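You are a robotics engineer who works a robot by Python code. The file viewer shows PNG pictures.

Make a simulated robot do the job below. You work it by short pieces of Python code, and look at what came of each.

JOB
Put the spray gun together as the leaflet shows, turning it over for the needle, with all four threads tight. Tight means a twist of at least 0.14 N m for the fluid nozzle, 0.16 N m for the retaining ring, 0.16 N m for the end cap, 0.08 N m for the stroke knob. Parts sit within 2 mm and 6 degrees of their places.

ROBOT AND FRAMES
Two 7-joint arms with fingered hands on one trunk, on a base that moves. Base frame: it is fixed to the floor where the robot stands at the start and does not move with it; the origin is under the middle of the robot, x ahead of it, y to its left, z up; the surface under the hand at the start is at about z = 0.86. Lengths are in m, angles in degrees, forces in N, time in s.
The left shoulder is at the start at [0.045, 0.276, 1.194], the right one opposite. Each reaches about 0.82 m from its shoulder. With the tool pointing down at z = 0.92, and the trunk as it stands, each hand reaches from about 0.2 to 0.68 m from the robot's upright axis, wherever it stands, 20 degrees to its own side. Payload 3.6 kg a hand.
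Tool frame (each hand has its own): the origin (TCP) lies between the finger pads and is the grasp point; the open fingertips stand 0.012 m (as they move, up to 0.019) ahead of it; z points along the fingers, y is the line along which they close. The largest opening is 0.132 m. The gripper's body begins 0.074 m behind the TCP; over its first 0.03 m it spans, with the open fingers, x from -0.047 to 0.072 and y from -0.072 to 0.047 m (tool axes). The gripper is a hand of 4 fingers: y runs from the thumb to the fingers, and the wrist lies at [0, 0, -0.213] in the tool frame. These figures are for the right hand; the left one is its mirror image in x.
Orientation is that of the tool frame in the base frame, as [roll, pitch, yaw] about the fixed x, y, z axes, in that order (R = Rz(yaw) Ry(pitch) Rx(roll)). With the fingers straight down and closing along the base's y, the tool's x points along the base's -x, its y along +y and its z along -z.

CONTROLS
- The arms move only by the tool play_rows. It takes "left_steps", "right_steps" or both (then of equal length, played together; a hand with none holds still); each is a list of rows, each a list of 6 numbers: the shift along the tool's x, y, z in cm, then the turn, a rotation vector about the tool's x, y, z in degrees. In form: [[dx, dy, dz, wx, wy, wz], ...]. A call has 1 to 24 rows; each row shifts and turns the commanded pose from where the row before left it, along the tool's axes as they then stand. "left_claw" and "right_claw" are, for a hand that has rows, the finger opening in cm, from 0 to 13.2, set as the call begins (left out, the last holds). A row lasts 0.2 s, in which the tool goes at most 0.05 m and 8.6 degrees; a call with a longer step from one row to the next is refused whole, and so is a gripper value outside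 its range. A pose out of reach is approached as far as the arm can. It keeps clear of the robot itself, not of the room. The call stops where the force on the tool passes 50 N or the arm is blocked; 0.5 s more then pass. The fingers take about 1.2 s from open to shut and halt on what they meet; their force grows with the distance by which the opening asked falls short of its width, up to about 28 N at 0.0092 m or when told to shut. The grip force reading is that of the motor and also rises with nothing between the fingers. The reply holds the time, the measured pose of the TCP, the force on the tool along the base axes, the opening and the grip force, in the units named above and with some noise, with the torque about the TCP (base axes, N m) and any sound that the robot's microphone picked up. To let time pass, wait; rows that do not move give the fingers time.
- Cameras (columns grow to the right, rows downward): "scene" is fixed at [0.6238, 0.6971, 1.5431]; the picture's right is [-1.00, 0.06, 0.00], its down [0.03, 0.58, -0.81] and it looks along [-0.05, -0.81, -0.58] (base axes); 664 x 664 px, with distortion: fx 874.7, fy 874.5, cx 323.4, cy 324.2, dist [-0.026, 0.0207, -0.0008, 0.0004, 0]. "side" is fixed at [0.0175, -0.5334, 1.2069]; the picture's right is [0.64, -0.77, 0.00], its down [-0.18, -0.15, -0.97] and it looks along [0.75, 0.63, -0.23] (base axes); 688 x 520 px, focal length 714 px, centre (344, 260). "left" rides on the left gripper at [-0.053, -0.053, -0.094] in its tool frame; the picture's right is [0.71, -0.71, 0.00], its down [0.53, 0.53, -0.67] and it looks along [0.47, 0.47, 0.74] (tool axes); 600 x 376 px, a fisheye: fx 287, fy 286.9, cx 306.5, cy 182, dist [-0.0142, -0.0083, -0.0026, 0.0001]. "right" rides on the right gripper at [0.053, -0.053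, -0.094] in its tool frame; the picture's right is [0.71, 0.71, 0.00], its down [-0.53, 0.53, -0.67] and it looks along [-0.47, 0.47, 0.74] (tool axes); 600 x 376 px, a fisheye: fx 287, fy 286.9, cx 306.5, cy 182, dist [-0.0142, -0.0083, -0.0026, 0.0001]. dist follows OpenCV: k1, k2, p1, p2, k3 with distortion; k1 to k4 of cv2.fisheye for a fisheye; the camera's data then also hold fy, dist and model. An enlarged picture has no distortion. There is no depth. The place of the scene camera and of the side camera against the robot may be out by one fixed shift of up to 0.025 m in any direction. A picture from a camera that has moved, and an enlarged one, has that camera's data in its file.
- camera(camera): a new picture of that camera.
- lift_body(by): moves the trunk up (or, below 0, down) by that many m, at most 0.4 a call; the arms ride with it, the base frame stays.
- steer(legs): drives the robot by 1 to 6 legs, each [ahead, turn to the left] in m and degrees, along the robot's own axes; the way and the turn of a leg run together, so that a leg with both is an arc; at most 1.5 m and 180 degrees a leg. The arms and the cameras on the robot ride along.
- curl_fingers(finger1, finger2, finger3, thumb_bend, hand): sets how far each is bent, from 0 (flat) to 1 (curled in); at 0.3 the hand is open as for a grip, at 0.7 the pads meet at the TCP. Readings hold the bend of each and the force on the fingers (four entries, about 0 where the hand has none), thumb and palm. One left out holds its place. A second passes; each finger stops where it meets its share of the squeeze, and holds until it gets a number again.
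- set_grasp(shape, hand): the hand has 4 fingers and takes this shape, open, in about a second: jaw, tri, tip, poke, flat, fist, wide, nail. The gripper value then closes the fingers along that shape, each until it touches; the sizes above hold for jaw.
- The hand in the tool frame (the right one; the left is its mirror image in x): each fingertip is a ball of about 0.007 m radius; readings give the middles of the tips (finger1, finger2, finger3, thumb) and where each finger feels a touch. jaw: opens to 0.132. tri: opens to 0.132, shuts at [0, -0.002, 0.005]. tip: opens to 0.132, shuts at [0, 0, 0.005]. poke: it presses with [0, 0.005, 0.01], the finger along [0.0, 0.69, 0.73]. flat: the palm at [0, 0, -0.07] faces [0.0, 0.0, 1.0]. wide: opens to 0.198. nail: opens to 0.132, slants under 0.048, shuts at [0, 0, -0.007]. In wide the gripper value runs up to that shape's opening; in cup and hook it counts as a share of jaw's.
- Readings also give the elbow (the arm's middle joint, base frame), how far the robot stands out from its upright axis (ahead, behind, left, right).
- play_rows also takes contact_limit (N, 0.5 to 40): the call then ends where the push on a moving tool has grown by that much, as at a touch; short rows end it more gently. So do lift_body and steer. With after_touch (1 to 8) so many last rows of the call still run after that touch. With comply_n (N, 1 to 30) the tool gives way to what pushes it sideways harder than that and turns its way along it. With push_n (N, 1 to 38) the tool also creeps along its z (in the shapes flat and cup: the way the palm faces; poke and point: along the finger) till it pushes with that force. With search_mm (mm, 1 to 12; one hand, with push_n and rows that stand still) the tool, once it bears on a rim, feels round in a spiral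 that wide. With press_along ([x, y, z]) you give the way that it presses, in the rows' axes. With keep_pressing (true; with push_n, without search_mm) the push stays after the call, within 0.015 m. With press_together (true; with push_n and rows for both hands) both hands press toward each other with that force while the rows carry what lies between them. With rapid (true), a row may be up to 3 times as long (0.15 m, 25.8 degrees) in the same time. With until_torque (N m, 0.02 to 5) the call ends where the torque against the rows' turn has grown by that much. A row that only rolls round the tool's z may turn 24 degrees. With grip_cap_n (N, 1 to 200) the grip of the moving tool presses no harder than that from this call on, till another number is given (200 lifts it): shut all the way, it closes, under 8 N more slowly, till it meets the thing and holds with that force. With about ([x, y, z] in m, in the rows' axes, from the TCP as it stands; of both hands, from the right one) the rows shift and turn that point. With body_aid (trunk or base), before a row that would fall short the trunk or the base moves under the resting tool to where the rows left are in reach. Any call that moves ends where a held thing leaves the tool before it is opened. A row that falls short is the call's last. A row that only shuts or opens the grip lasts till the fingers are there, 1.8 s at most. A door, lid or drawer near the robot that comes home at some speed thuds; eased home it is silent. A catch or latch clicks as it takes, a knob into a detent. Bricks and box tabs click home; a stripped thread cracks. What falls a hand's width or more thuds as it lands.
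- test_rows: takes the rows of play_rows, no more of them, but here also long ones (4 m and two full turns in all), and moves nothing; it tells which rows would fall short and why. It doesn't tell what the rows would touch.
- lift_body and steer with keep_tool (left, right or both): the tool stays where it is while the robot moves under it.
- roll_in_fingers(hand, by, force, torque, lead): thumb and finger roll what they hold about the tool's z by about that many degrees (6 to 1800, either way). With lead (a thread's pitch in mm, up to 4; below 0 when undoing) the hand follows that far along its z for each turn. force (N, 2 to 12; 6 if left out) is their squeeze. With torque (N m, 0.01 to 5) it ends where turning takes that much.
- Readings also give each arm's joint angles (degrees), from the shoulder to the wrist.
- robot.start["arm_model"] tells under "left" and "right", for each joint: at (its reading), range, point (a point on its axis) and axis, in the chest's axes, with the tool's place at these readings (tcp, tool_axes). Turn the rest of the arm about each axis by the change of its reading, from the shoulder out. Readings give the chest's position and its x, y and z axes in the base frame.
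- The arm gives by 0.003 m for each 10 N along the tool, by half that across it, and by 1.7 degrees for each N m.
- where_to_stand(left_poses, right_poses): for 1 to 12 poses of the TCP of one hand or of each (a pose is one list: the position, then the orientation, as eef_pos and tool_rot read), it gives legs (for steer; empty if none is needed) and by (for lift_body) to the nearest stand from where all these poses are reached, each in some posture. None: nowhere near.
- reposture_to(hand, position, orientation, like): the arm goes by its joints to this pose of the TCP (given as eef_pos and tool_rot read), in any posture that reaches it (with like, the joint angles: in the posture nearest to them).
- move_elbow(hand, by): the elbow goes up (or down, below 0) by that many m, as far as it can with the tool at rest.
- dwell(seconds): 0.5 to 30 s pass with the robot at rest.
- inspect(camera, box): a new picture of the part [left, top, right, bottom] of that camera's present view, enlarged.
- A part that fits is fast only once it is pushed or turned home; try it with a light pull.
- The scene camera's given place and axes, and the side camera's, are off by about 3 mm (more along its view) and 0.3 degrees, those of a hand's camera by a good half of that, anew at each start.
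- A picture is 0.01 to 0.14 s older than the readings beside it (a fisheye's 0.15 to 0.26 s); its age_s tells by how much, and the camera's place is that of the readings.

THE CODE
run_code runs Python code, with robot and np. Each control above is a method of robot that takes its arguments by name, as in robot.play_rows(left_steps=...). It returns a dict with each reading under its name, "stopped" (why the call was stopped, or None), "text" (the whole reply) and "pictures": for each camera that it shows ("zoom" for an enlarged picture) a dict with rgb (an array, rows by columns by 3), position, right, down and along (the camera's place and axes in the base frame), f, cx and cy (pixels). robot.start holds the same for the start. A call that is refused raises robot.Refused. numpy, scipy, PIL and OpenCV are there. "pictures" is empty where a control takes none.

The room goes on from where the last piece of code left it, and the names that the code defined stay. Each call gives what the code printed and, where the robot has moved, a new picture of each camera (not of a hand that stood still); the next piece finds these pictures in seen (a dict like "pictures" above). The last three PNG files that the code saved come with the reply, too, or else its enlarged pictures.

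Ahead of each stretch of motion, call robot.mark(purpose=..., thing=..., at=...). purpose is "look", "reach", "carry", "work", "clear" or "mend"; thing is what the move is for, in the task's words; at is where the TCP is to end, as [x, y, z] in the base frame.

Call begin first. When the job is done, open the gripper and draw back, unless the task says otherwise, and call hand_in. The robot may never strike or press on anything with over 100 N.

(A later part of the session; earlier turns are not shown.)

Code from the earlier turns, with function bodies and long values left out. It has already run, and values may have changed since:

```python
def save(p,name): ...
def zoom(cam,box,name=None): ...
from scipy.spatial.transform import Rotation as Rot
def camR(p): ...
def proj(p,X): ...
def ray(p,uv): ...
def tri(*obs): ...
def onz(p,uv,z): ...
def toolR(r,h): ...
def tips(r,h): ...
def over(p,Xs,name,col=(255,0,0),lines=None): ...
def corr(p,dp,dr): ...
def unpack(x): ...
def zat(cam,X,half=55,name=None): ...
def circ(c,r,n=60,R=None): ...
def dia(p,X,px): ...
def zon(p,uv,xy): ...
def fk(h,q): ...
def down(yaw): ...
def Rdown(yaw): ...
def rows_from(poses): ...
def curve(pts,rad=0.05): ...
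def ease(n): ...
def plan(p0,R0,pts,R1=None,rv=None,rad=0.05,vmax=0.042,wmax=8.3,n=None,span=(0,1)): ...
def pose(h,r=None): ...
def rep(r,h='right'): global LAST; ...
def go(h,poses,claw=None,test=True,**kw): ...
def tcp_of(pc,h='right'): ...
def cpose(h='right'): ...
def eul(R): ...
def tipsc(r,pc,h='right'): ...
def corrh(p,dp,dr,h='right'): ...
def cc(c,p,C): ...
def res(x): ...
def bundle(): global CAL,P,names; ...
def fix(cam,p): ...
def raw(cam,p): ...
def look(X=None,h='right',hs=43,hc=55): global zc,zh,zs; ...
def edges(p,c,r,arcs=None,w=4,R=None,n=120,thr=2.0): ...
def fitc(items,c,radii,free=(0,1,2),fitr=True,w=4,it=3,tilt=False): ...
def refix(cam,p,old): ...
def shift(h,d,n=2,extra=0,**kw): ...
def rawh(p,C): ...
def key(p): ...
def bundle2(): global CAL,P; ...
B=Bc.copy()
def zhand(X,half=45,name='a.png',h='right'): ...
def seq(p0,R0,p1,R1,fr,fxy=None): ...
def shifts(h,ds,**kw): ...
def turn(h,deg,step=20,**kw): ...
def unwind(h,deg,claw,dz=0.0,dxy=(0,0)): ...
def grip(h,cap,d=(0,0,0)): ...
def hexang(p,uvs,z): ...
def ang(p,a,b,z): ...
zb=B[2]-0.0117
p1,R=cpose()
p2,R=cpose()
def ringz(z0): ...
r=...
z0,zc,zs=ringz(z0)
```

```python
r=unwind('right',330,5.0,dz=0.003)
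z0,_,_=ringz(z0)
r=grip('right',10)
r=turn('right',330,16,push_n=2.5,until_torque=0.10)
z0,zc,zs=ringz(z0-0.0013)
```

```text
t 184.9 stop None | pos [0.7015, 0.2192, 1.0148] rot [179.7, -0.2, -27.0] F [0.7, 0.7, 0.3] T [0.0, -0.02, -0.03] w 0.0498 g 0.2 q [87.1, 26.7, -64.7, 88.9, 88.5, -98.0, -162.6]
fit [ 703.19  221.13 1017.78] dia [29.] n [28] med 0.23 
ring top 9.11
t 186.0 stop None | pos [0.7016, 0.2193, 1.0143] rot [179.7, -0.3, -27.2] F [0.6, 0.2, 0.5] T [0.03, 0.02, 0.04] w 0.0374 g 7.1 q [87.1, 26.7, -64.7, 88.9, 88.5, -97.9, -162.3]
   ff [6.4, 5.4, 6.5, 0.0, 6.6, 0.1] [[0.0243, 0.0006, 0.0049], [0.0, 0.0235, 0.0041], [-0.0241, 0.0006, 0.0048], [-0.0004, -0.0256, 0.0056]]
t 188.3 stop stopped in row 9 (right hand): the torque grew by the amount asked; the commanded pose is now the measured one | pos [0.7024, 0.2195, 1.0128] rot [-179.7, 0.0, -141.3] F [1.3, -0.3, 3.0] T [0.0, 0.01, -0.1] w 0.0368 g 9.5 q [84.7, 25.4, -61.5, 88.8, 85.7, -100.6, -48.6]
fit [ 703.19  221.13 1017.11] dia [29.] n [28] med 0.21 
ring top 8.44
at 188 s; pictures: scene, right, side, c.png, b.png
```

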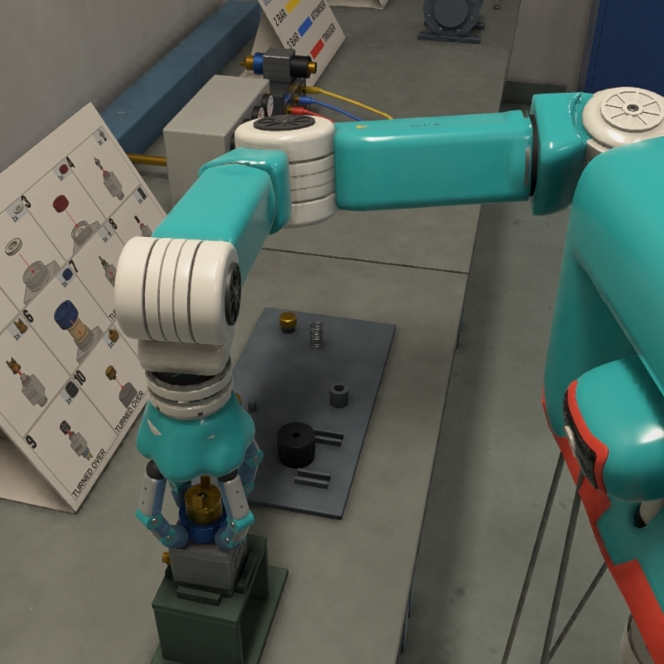

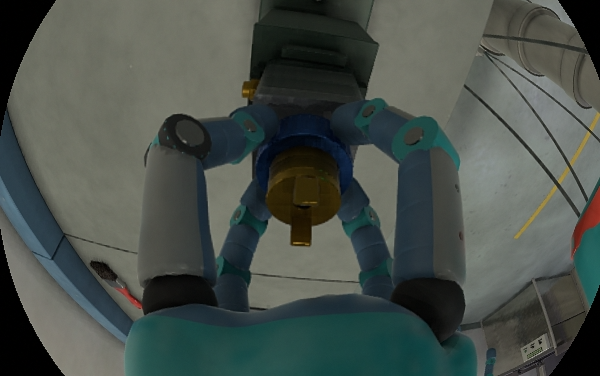

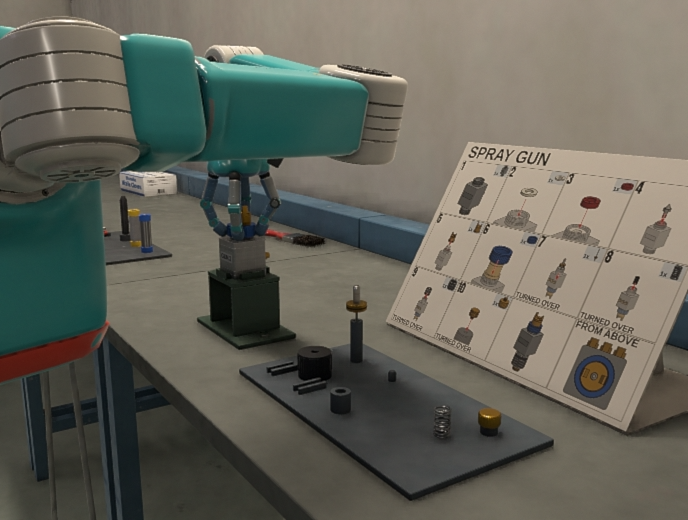

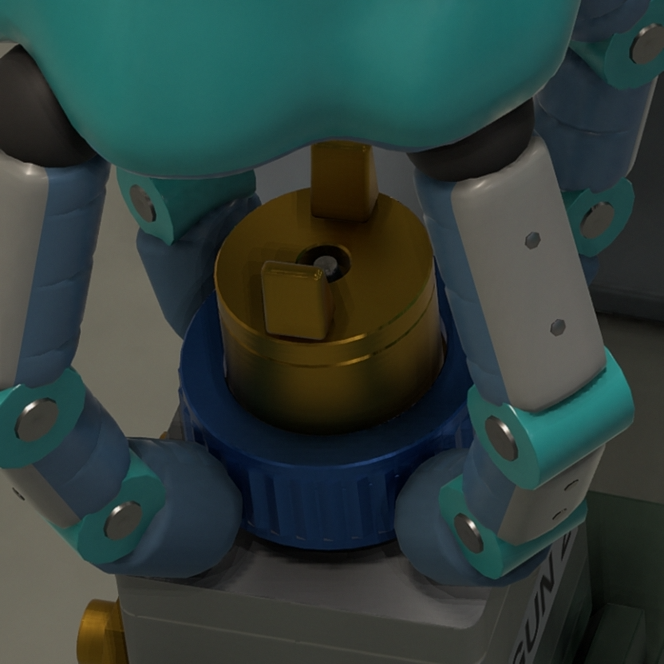

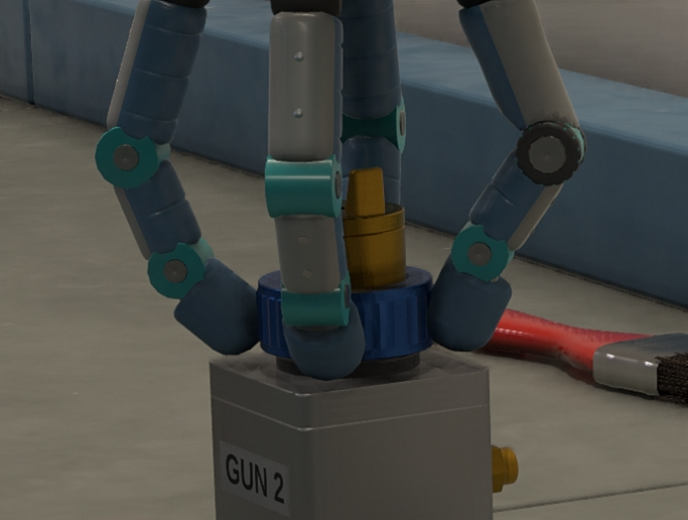

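```python
def tighten(h,goal,first=9,step=4,maxn=10,feed=0.0):
    for i in range(maxn):
        a=first if i==0 else step; n=int(np.ceil(a/3))
        r=rep(robot.play_rows(**{h+'_steps':[[0,0,feed*a/n/360*100,0,0,a/n]]*n+[[0]*6]*2}),h)
        extra=r['text'].split('clock')[0].strip()
        if extra: print(extra)
        if r[h+'_wrist_torque'][2]>=goal or r['stopped']: break
    return r
r=tighten('right',0.24,first=9,step=4,maxn=6)
print(r['right_finger forces']); z0,zc,zs=ringz(z0); zh=fix('right',zoom('right',[215,55,395,255],'a.png'))
```

```text
t 189.6 stop None | pos [0.7022, 0.2195, 1.0129] rot [-179.7, -0.2, -149.7] F [1.1, -1.2, -1.3] T [-0.01, -0.01, 0.03] w 0.0367 g 10.3 q [84.6, 25.2, -61.2, 88.7, 85.7, -101.0, -40.1]
t 190.5 stop None | pos [0.7024, 0.2194, 1.0128] rot [-179.8, -0.1, -153.5] F [2.6, -0.1, 0.3] T [0.02, -0.03, 0.27] w 0.0367 g 9.9 q [84.4, 25.2, -61.1, 88.7, 85.5, -101.0, -36.4]
[8.3, 7.9, 9.3, 0.1, 8.8, 0.0]
fit [ 703.19  221.13 1017.12] dia [29.] n [28] med 0.25 
ring top 8.45
at 191 s; pictures: scene, right, side, c.png, b.png, a.png
```

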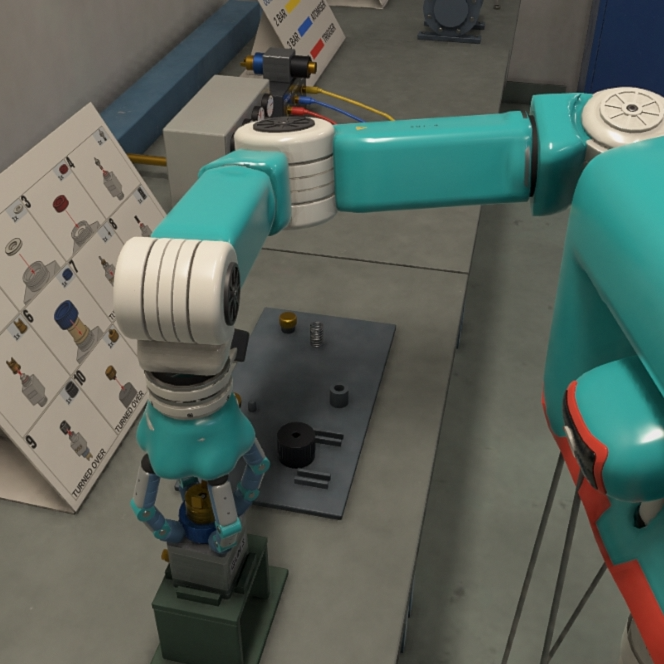

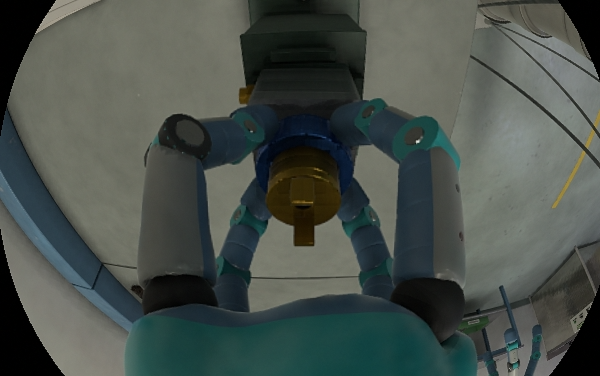

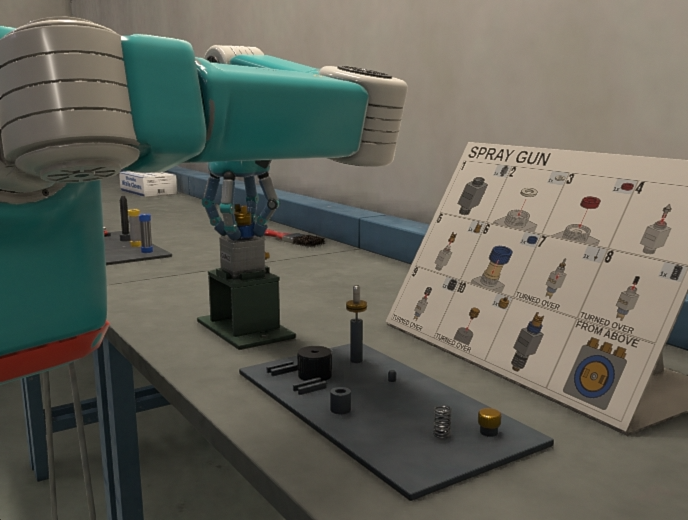

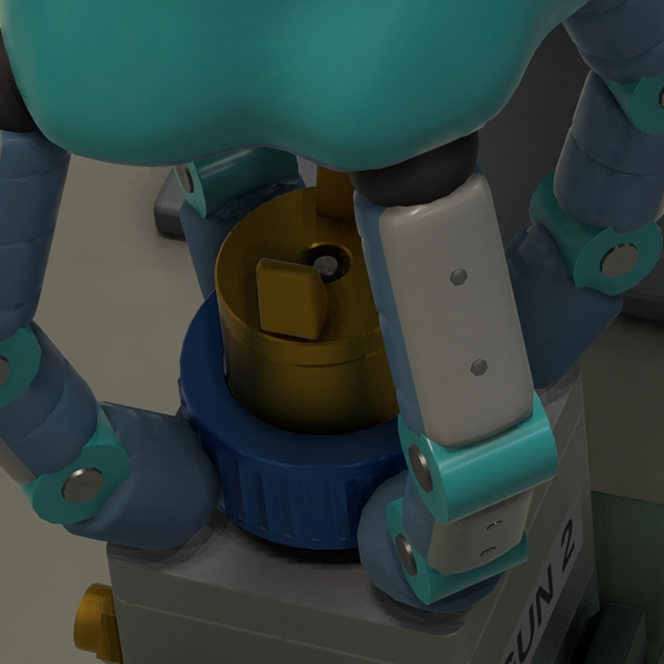

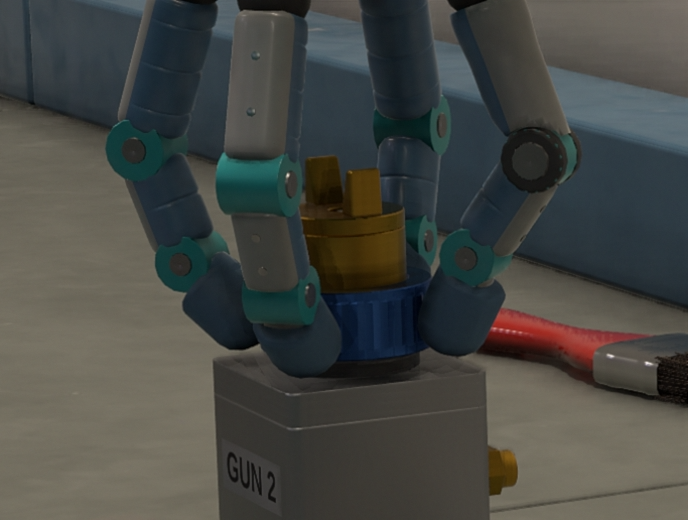

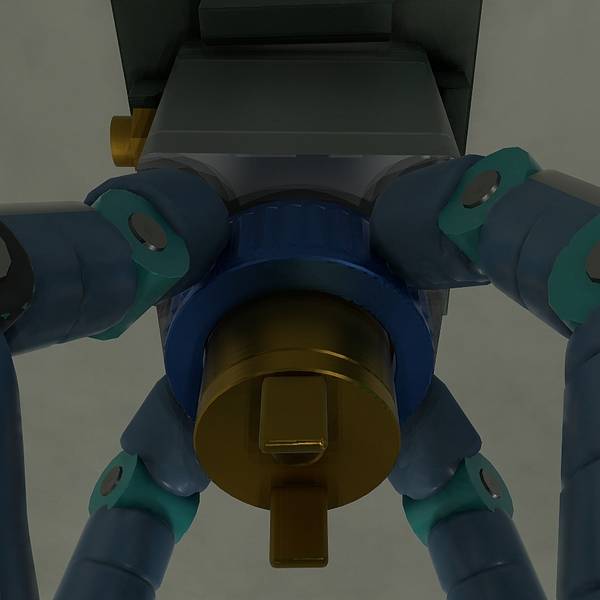

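```python
print('horns',ang(zh,(294,446),(299,564),B[2]+0.0365),'body',ang(zh,(460,157),(140,154),zb)+90)
p,R=cpose(); pl,Rl=cpose('left'); print(p,eul(R),pl,eul(Rl))
Rx=lambda a: Rot.from_euler('x',a,degrees=True).as_matrix()
yawR=eul(R)[2]+180
HR=np.array([0.60,0.20,1.14]); RH=Rx(90)@Rdown(yawR+1.3+19.5)
pa=p+[0,0,0.05]; Ra=Rdown(yawR+4.5)
posesR=plan(pa,Ra,[pa+[-0.02,0,0.06],HR],R1=RH,rad=0.05,span=(0.05,1))
n=len(posesR)-1; print(n)
HL=np.array([0.60,0.345,1.14]); RL=Rx(-90)@Rdown(0)
posesL=plan(pl,Rl,[[0.58,0.50,1.14],HL],R1=RL,n=n,span=(0,0.95))
pre=rows_from([(p,R),(p,Ra),(p+[0,0,0.025],Ra),(pa,Ra)])
t=robot.test_rows(right_steps=pre+rows_from(posesR),left_steps=[[0]*6]*3+rows_from(posesL)); print(t['text'])
print(np.abs(np.array(rows_from(posesL))).max(0),[round(np.linalg.norm(r_[3:]),1) for r_ in rows_from(posesL)])
```

```text
horns 72.94936459761215 body 71.29298536962702
[0.7022 0.2204 1.0128] [-179.7854   -0.1716 -153.4155] [0.529  0.6041 1.0469] [-179.9696   -0.1499 -178.5815]
14
every row is in reach
left fingertips at the last pose, as now bent (base frame): [[0.673, 0.339, 1.141], [0.6, 0.339, 1.068], [0.527, 0.339, 1.141], [0.6, 0.339, 1.214]]
right fingertips at the last pose, as now bent (base frame): [[0.582, 0.206, 1.122], [0.58, 0.205, 1.155], [0.614, 0.205, 1.157], [0.616, 0.205, 1.123]]
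[0.8127 2.3794 2.4421 7.8731 0.0872 0.1078] [np.float64(2.9), np.float64(6.4), np.float64(7.9), np.float64(7.9), np.float64(7.9), np.float64(7.9), np.float64(7.9), np.float64(7.9), np.float64(7.9), np.float64(7.9), np.float64(7.9), np.float64(7.9), np.float64(1.9), np.float64(0.0)]
at 191 s; pictures: scene, side
```

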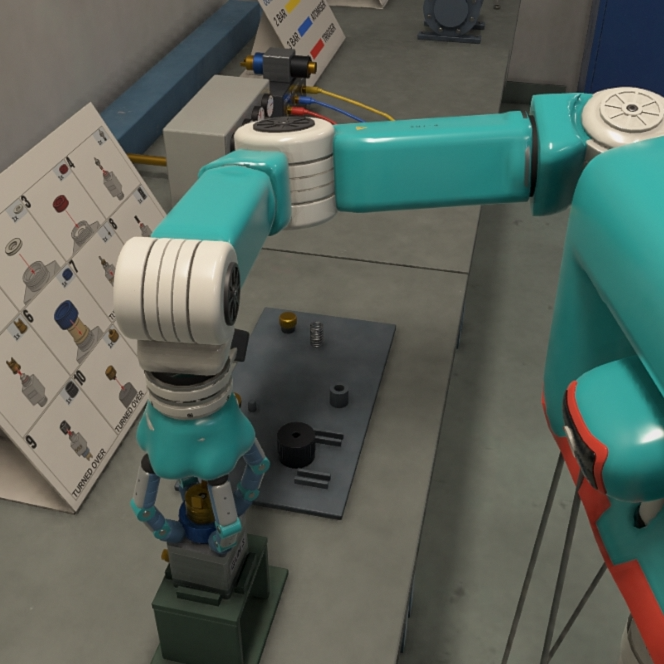

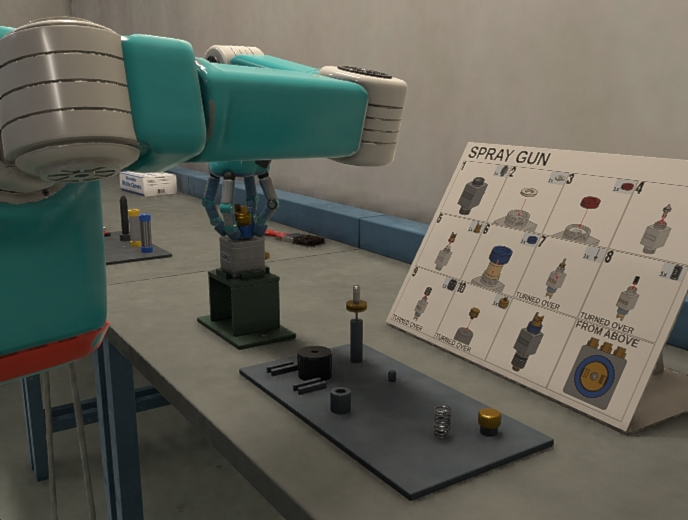

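```python
robot.mark(purpose='carry',thing='spray gun body, to turn it over',at=list(pa))
r=rep(robot.play_rows(right_steps=[[0,0,0,0,0,-2.2],[0,0,0,0,0,-2.2],[0]*6],right_claw=0,grip_cap_n=20)); print(r['right_finger forces'],r['right_fingertips'])
r=shifts('right',[[0,0,0.003],[0,0,0.007],[0,0,0.012],[0,0,0.014],[0,0,0.014],[0,0,0],[0,0,0]]); print(r['right_finger forces'],r['right_fingertips'])
p,R=cpose(); print(p,eul(R))
zs=zat('side',B-[0,0,0.02],55,'b.png'); zc=zat('scene',B-[0,0,0.04],75,'c.png'); zh=fix('right',zoom('right',[215,55,395,255],'a.png'))
```

```text
t 191.6 stop None | pos [0.7023, 0.2195, 1.0127] rot [-179.6, 0.2, -149.6] F [0.8, -0.6, 0.4] T [0.05, 0.02, -0.03] w 0.0365 g 14.1 q [84.5, 25.3, -61.2, 89.0, 85.3, -100.8, -40.2]
[15.3, 15.6, 15.6, 0.0, 17.1, 0.0] [[0.0234, 0.0001, 0.0046], [0.0, 0.0239, 0.0041], [-0.0241, 0.0006, 0.0048], [0.0007, -0.0242, 0.0052]]
t 193.5 stop None | pos [0.7011, 0.2203, 1.063] rot [-179.6, 0.0, -149.5] F [0.4, -0.1, -5.2] T [0.03, 0.0, -0.04] w 0.0365 g 19.6 q [91.4, 27.5, -62.6, 87.5, 92.4, -100.8, -40.4]
[17.0, 17.5, 17.3, 0.0, 18.7, 0.0] [[0.0234, 0.0001, 0.0046], [0.0, 0.0239, 0.0041], [-0.0241, 0.0006, 0.0048], [0.0007, -0.0242, 0.0052]]
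[0.7027 0.2206 1.0625] [-179.6837    0.1252 -149.4425]
at 193 s; pictures: scene, right, side, b.png, c.png, a.png
```

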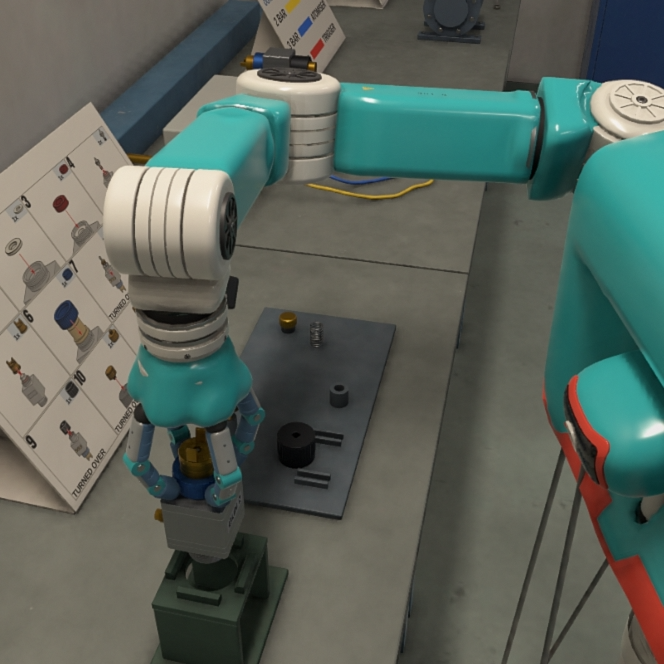

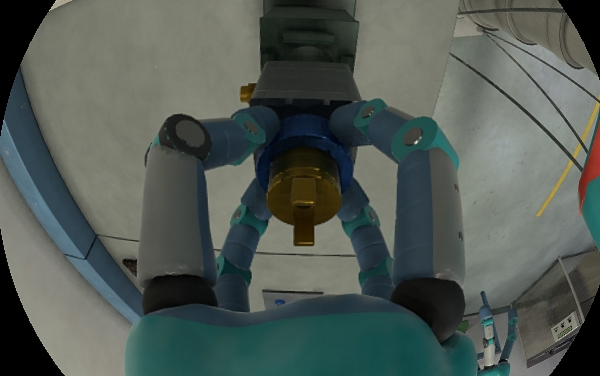

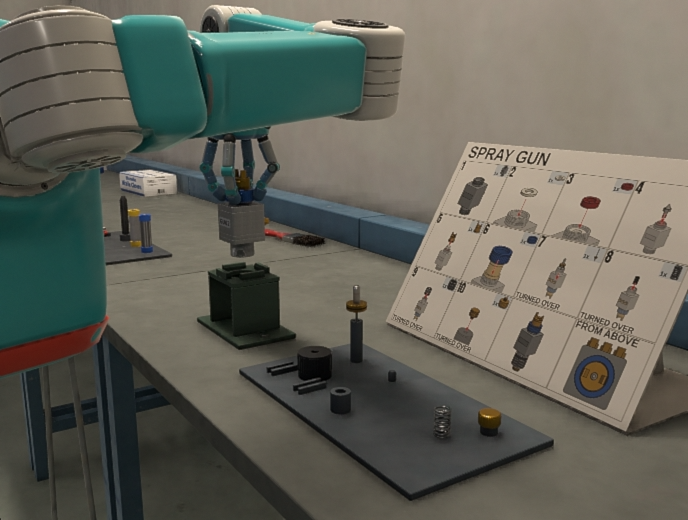

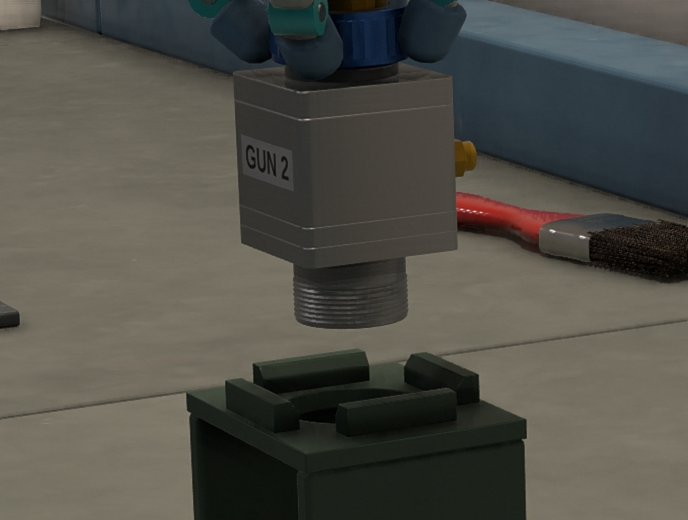

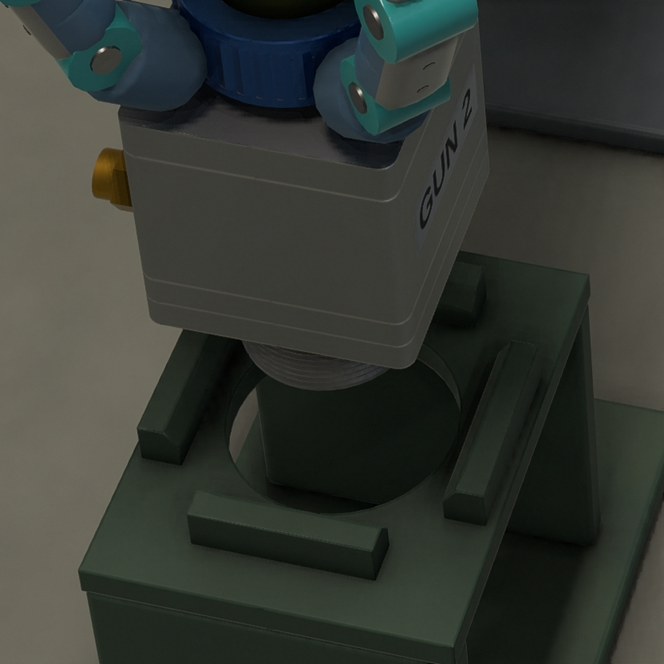

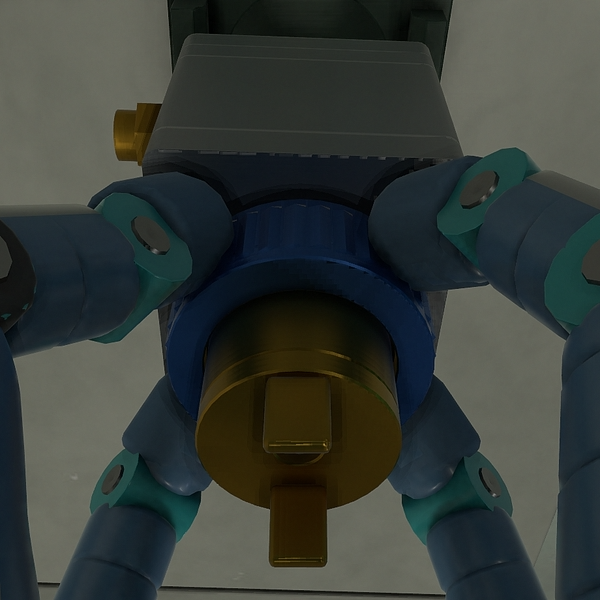

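```python
Nh,rn=fitc([(zc,0,0,[(330,190)])],[B[0],B[1],0.9447],[0.0235],free=(0,1),w=12); print((Nh-B)*1000)
print('nest yaw',ang(zc,(455,645),(79,571),0.9447),'body yaw',ang(zc,(395,167),(122,117),zb+0.05),ang(zh,(460,160),(142,152),zb+0.05))
byaw=ang(zc,(395,167),(122,117),zb+0.05)
yawR=eul(R)[2]+180
RH=Rx(90)@Rdown(yawR+16.0)
posesR=plan(p,R,[p+[-0.02,0,0.06],HR],R1=RH,rad=0.05,span=(0.05,1),wmax=7.5); n=len(posesR)-1
pl,Rl=cpose('left')
posesL=plan(pl,Rl,[[0.58,0.50,1.14],HL],R1=RL,n=n,span=(0,1))
t=robot.test_rows(right_steps=rows_from(posesR),left_steps=rows_from(posesL)); print(n,t['text'])
if t['text'].startswith('every'):
    robot.mark(purpose='carry',thing='spray gun body, to turn it over',at=list(HR))
    r=robot.play_rows(right_steps=rows_from(posesR),left_steps=rows_from(posesL),left_claw=7.2); rep(r); rep(r,'left')
    print(r['right_finger forces'],r['right_fingertips'],r['left_fingertips'],r['right_elbow'],r['left_elbow'])
    p,R=cpose(); pl,Rl=cpose('left'); print(p,R,pl,Rl)
    zl=zoom('left',[215,20,395,220],'a.png'); zh=fix('right',zoom('right',[215,55,395,255],'b.png')); zc=zat('scene',HR+[0,0.05,0],110,'c.png')
```

```text
fit [703.24 220.85 944.7 ] dia [44.24] n [65] med 0.25 
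[  0.0477  -0.2835 -63.9673]
nest yaw -16.39554033278873 body yaw -17.02332721010488 -15.560246456346544
15 every row is in reach
left fingertips at the last pose, as now bent (base frame): [[0.673, 0.339, 1.141], [0.6, 0.339, 1.068], [0.527, 0.339, 1.141], [0.6, 0.339, 1.214]]
right fingertips at the last pose, as now bent (base frame): [[0.582, 0.205, 1.123], [0.581, 0.204, 1.157], [0.615, 0.205, 1.158], [0.616, 0.205, 1.124]]
t 197.7 stop None | pos [0.5979, 0.1994, 1.139] rot [90.0, 46.4, 180.0] F [0.3, 0.5, -5.3] T [-0.14, 0.03, 0.0] w 0.0365 g 19.8 q [31.2, 42.3, -22.5, 131.7, 104.2, -41.1, -76.8]
t 197.7 stop None | pos [0.6006, 0.3434, 1.1415] rot [-90.1, -0.4, -180.0] F [-0.8, 0.2, 0.4] T [0.0, -0.03, 0.0] w 0.0719 g 0.1 q [49.5, 75.3, -50.7, 128.5, -5.5, 29.1, -91.4]
[19.1, 16.8, 17.3, 0.0, 21.1, 0.1] [[0.0234, 0.0001, 0.0046], [0.0005, 0.0228, 0.004], [-0.0216, -0.0004, 0.0049], [0.0005, -0.0239, 0.0036]] [[-0.0434, -0.0002, 0.0055], [-0.0001, 0.0426, 0.0066], [0.0424, 0.0007, 0.0056], [-0.0003, -0.0422, 0.0048]] [0.4725, -0.226, 0.9893] [0.4346, 0.7942, 1.1506]
[0.5997 0.2014 1.1398] [[-0.6892 -0.7246  0.0009]
 [-0.0005  0.0017  1.    ]
 [-0.7246  0.6892 -0.0015]] [0.6014 0.3457 1.1412] [[-1.     -0.0048 -0.0009]
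 [ 0.0009  0.0006 -1.    ]
 [ 0.0048 -1.     -0.0006]]
at 198 s; pictures: scene, right, left, side, a.png, b.png, c.png
```

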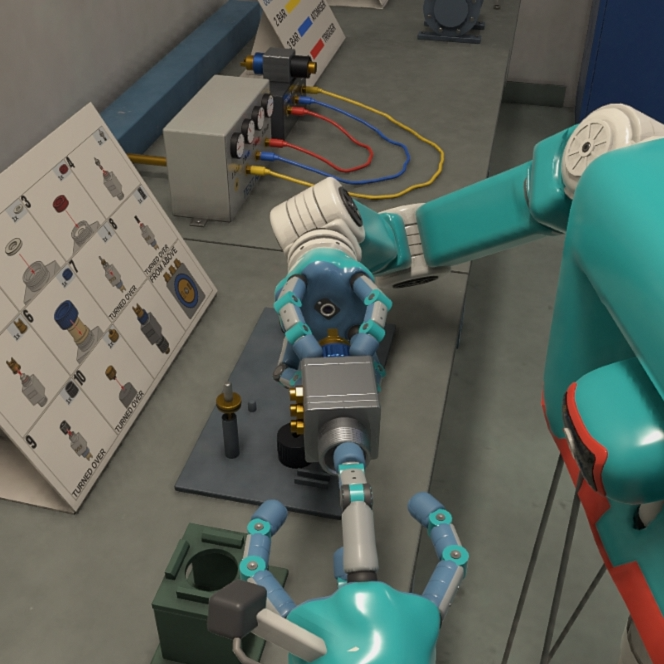

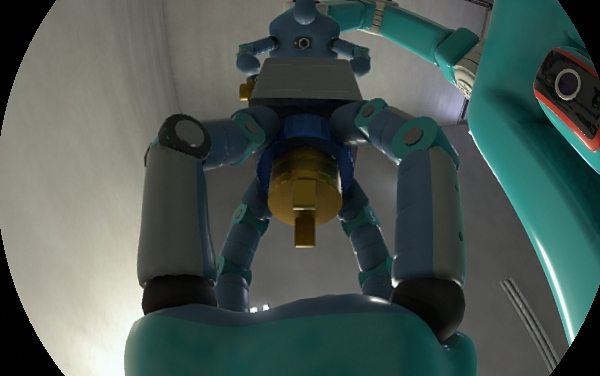

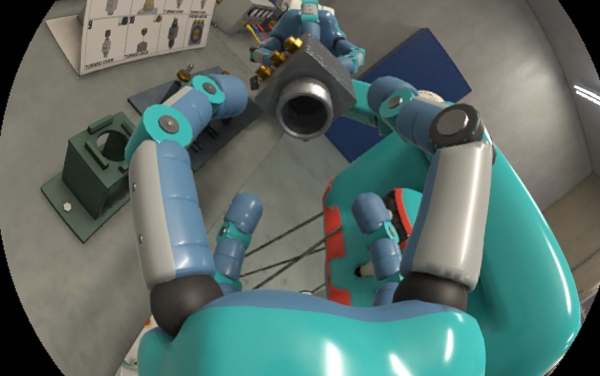

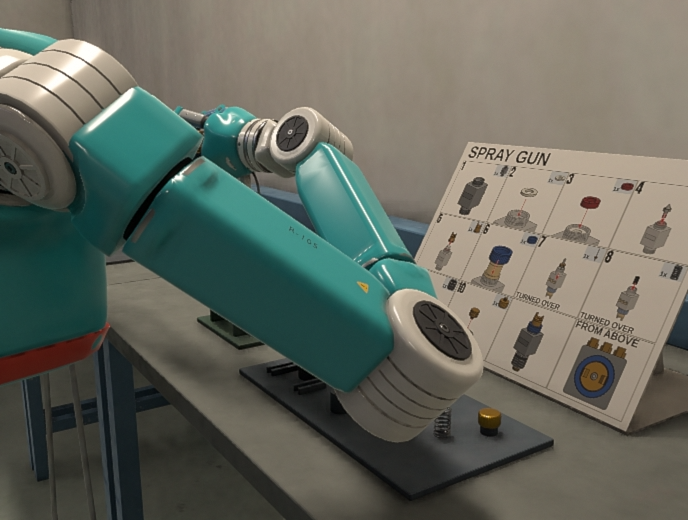

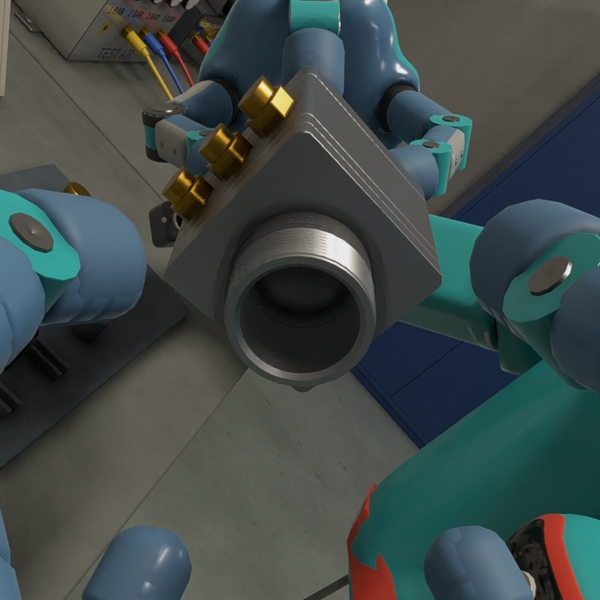

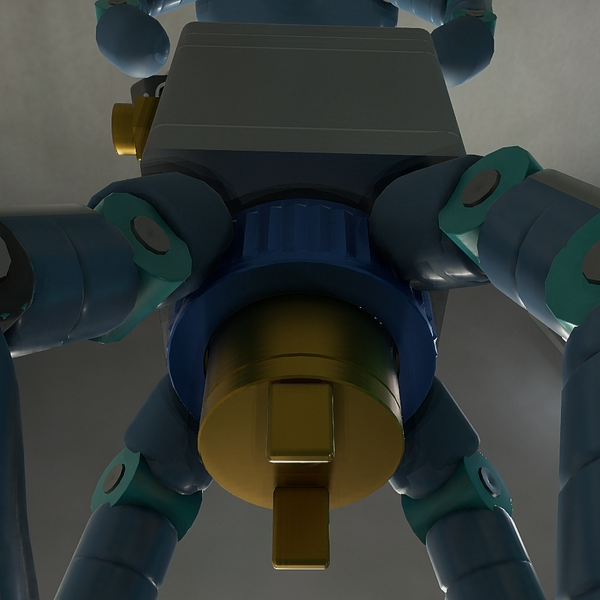

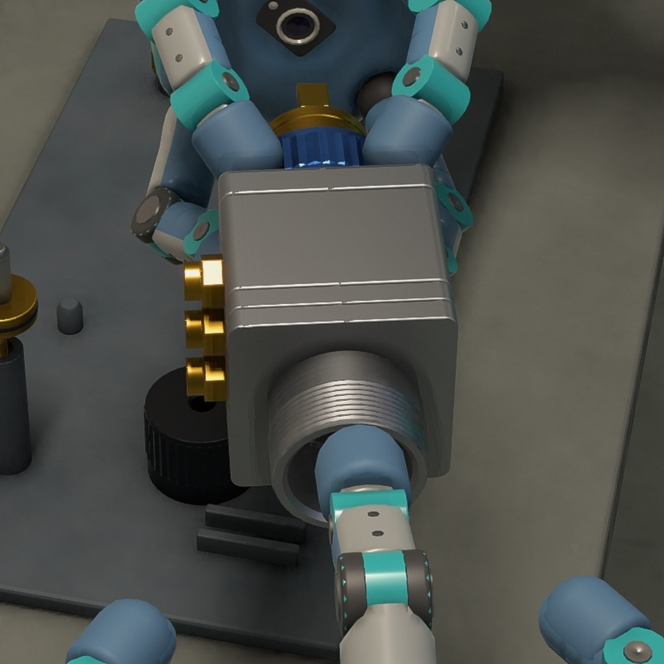

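```python
def ony(p,uv,y):
    o,d=ray(p,uv); return o+d*(y-o[1])/d[1]
Xa=p+R@[0,0,0.0680]; print('kin rear face',Xa)
print('left cam rim',ony(zl,(300,321),Xa[1]+0.018),'scene rim',ony(zc,(349,472),Xa[1]+0.018))
cs=np.array([ony(zc,uv,Xa[1]) for uv in[(230,326),(457,319),(449,476),(231,486)]]); print(cs,cs.mean(0))
cl=np.array([ony(zl,uv,Xa[1]) for uv in[(303,127),(443,281),(302,394),(164,277)]]); print(cl,cl.mean(0))
print(tri((zl,(300,321)),(zc,(349,472))))
print('port',tri((zl,(258,98)),(zc,(187,280))))
```

```text
kin rear face [0.5998 0.2694 1.1397]
left cam rim [0.5963 0.2874 1.1346] scene rim [0.5995 0.2874 1.1325]
[[0.6241 0.2694 1.1601]
 [0.5748 0.2694 1.1593]
 [0.5749 0.2694 1.1121]
 [0.6245 0.2694 1.1121]] [0.5996 0.2694 1.1359]
[[0.6213 0.2694 1.1603]
 [0.5725 0.2694 1.16  ]
 [0.5734 0.2694 1.1123]
 [0.621  0.2694 1.1125]] [0.5971 0.2694 1.1363]
(array([0.5993, 0.2931, 1.1373]), [0.86, 0.86])
port (array([0.6307, 0.246 , 1.1531]), [2.07, 2.07])
at 198 s; pictures: none, as the robot has not moved
```

```python
print('mid port',onz(zc,(186,330),1.1375), 'rear face y',Xa[1])
RL2=Rx(-92.4)@Rdown(0); print(RL2[:,2])
tgt=pl+[-0.0035,-0.0763-0.0028,-0.0046]
robot.mark(purpose='reach',thing='spray gun body, to turn it over',at=list(tgt))
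ps=plan(pl,Rl,[[tgt[0],tgt[1]+0.045,tgt[2]-0.002],tgt],R1=RL2,rad=0.015,vmax=0.018,span=(0,0.5))
r=go('left',ps); print(r['left_finger forces'],r['right_wrist_force'])
pl,Rl=cpose('left'); print(pl)
zl=zoom('left',[215,60,395,260],'a.png'); zh=fix('right',zoom('right',[215,25,395,225],'b.png')); zc=zat('scene',HR+[0,0.05,0],110,'c.png')
```

```text
mid port [0.6333 0.2444 1.1375] rear face y 0.2694170795696921
[ 0.     -0.9991  0.0419]
t 199.6 stop None | pos [0.5964, 0.2654, 1.1349] rot [-87.8, 0.4, -179.6] F [0.2, 0.2, -0.7] T [0.0, 0.01, -0.02] w 0.0719 g 0.1 q [56.6, 61.5, -58.8, 129.6, -11.5, 14.1, -90.0]
[0.0, 0.0, 0.1, 0.0, 0.0, 0.1] [-0.3, 1.0, -4.9]
[0.5971 0.2658 1.1362]
at 200 s; pictures: scene, left, side, a.png, b.png, c.png
```

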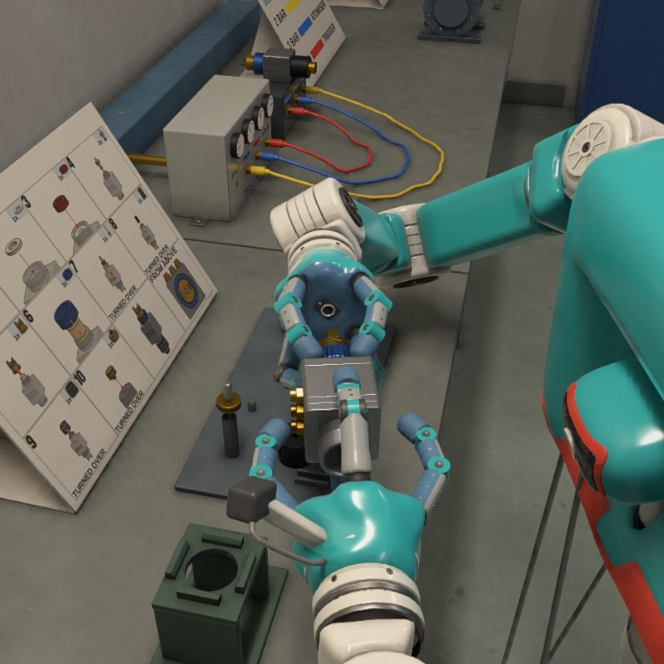

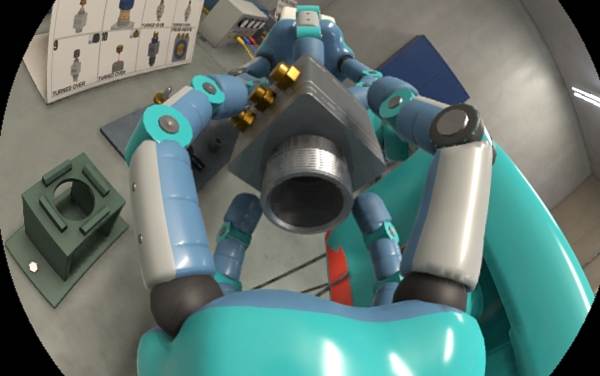

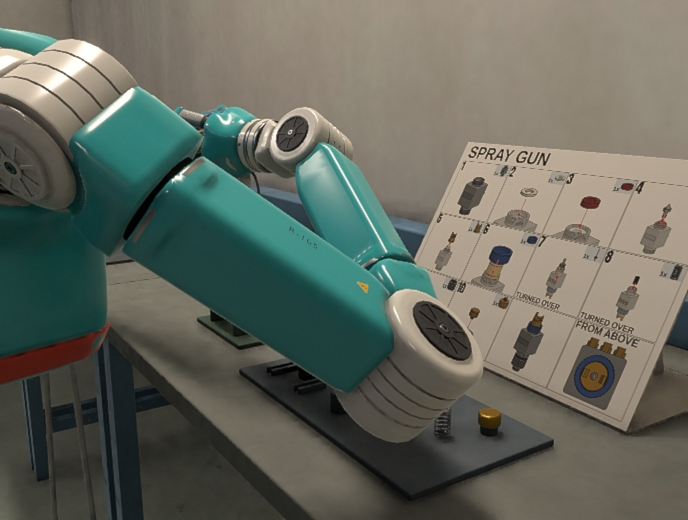

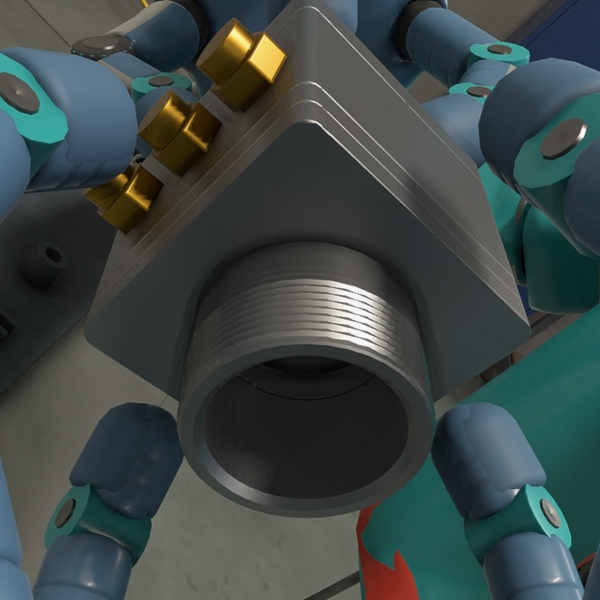

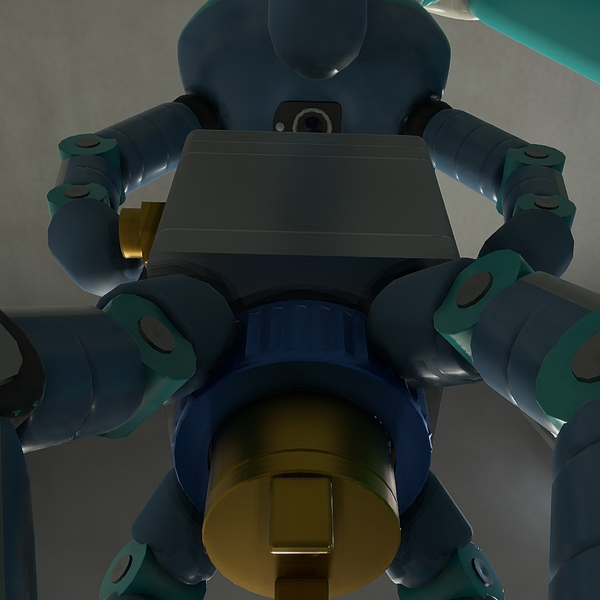

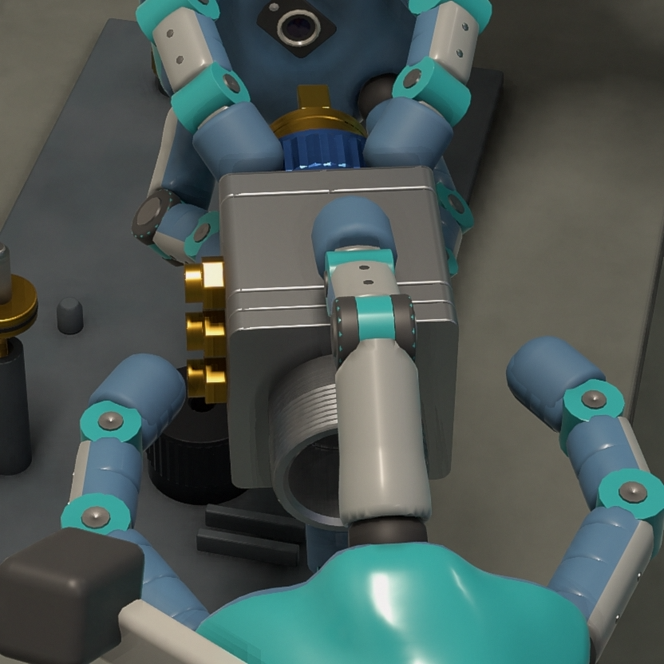

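```python
d=Rl.T@np.array([0.0009,0.0003,0.0007])
r=grip('left',24,d)
r=robot.play_rows(left_steps=[[0]*6]*3); rep(r,'left'); rep(r); print(r['left_finger forces'],r['left_fingertips'],r.get('left_touch'))
zl=zoom('left',[215,60,395,260],'a.png'); zc=zat('scene',HR+[0,0.05,0],110,'c.png')
```

```text
t 200.3 stop None | pos [0.5977, 0.2644, 1.1371] rot [-87.8, 0.4, -179.6] F [-0.4, -0.1, -0.2] T [-0.03, 0.0, -0.03] w 0.0563 g 0.1 q [56.9, 61.5, -58.7, 129.4, -11.4, 14.3, -89.9]
   ff [0.1, 0.0, 0.0, 0.0, 0.1, 0.0] [[-0.0362, -0.0002, 0.006], [0.0, 0.0362, 0.0059], [0.0367, -0.0001, 0.0064], [-0.0006, -0.0355, 0.0062]]
t 201.7 stop None | pos [0.5977, 0.2639, 1.1372] rot [-87.8, 0.4, -179.6] F [-0.2, -1.2, 0.4] T [0.0, 0.0, 0.05] w 0.0444 g 23.1 q [56.9, 61.4, -58.8, 129.4, -11.4, 14.2, -89.9]
t 201.7 stop None | pos [0.5979, 0.1999, 1.1389] rot [90.1, 46.4, 180.0] F [0.1, 0.2, -5.7] T [-0.17, 0.04, 0.02] w 0.0365 g 20.1 q [31.2, 42.3, -22.5, 131.7, 104.1, -41.1, -76.8]
[21.0, 22.5, 20.9, 0.0, 24.6, 0.0] [[-0.0279, 0.0001, 0.0054], [0.0004, 0.0284, 0.0043], [0.0283, 0.0006, 0.0059], [-0.0004, -0.0283, 0.0051]] [[-0.0253, 0.0004, 0.0053], [-0.0002, 0.0252, 0.0053], [0.0251, -0.0005, 0.0049], [0.0007, -0.0251, 0.0055]]
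at 202 s; pictures: scene, left, side, a.png, c.png
```

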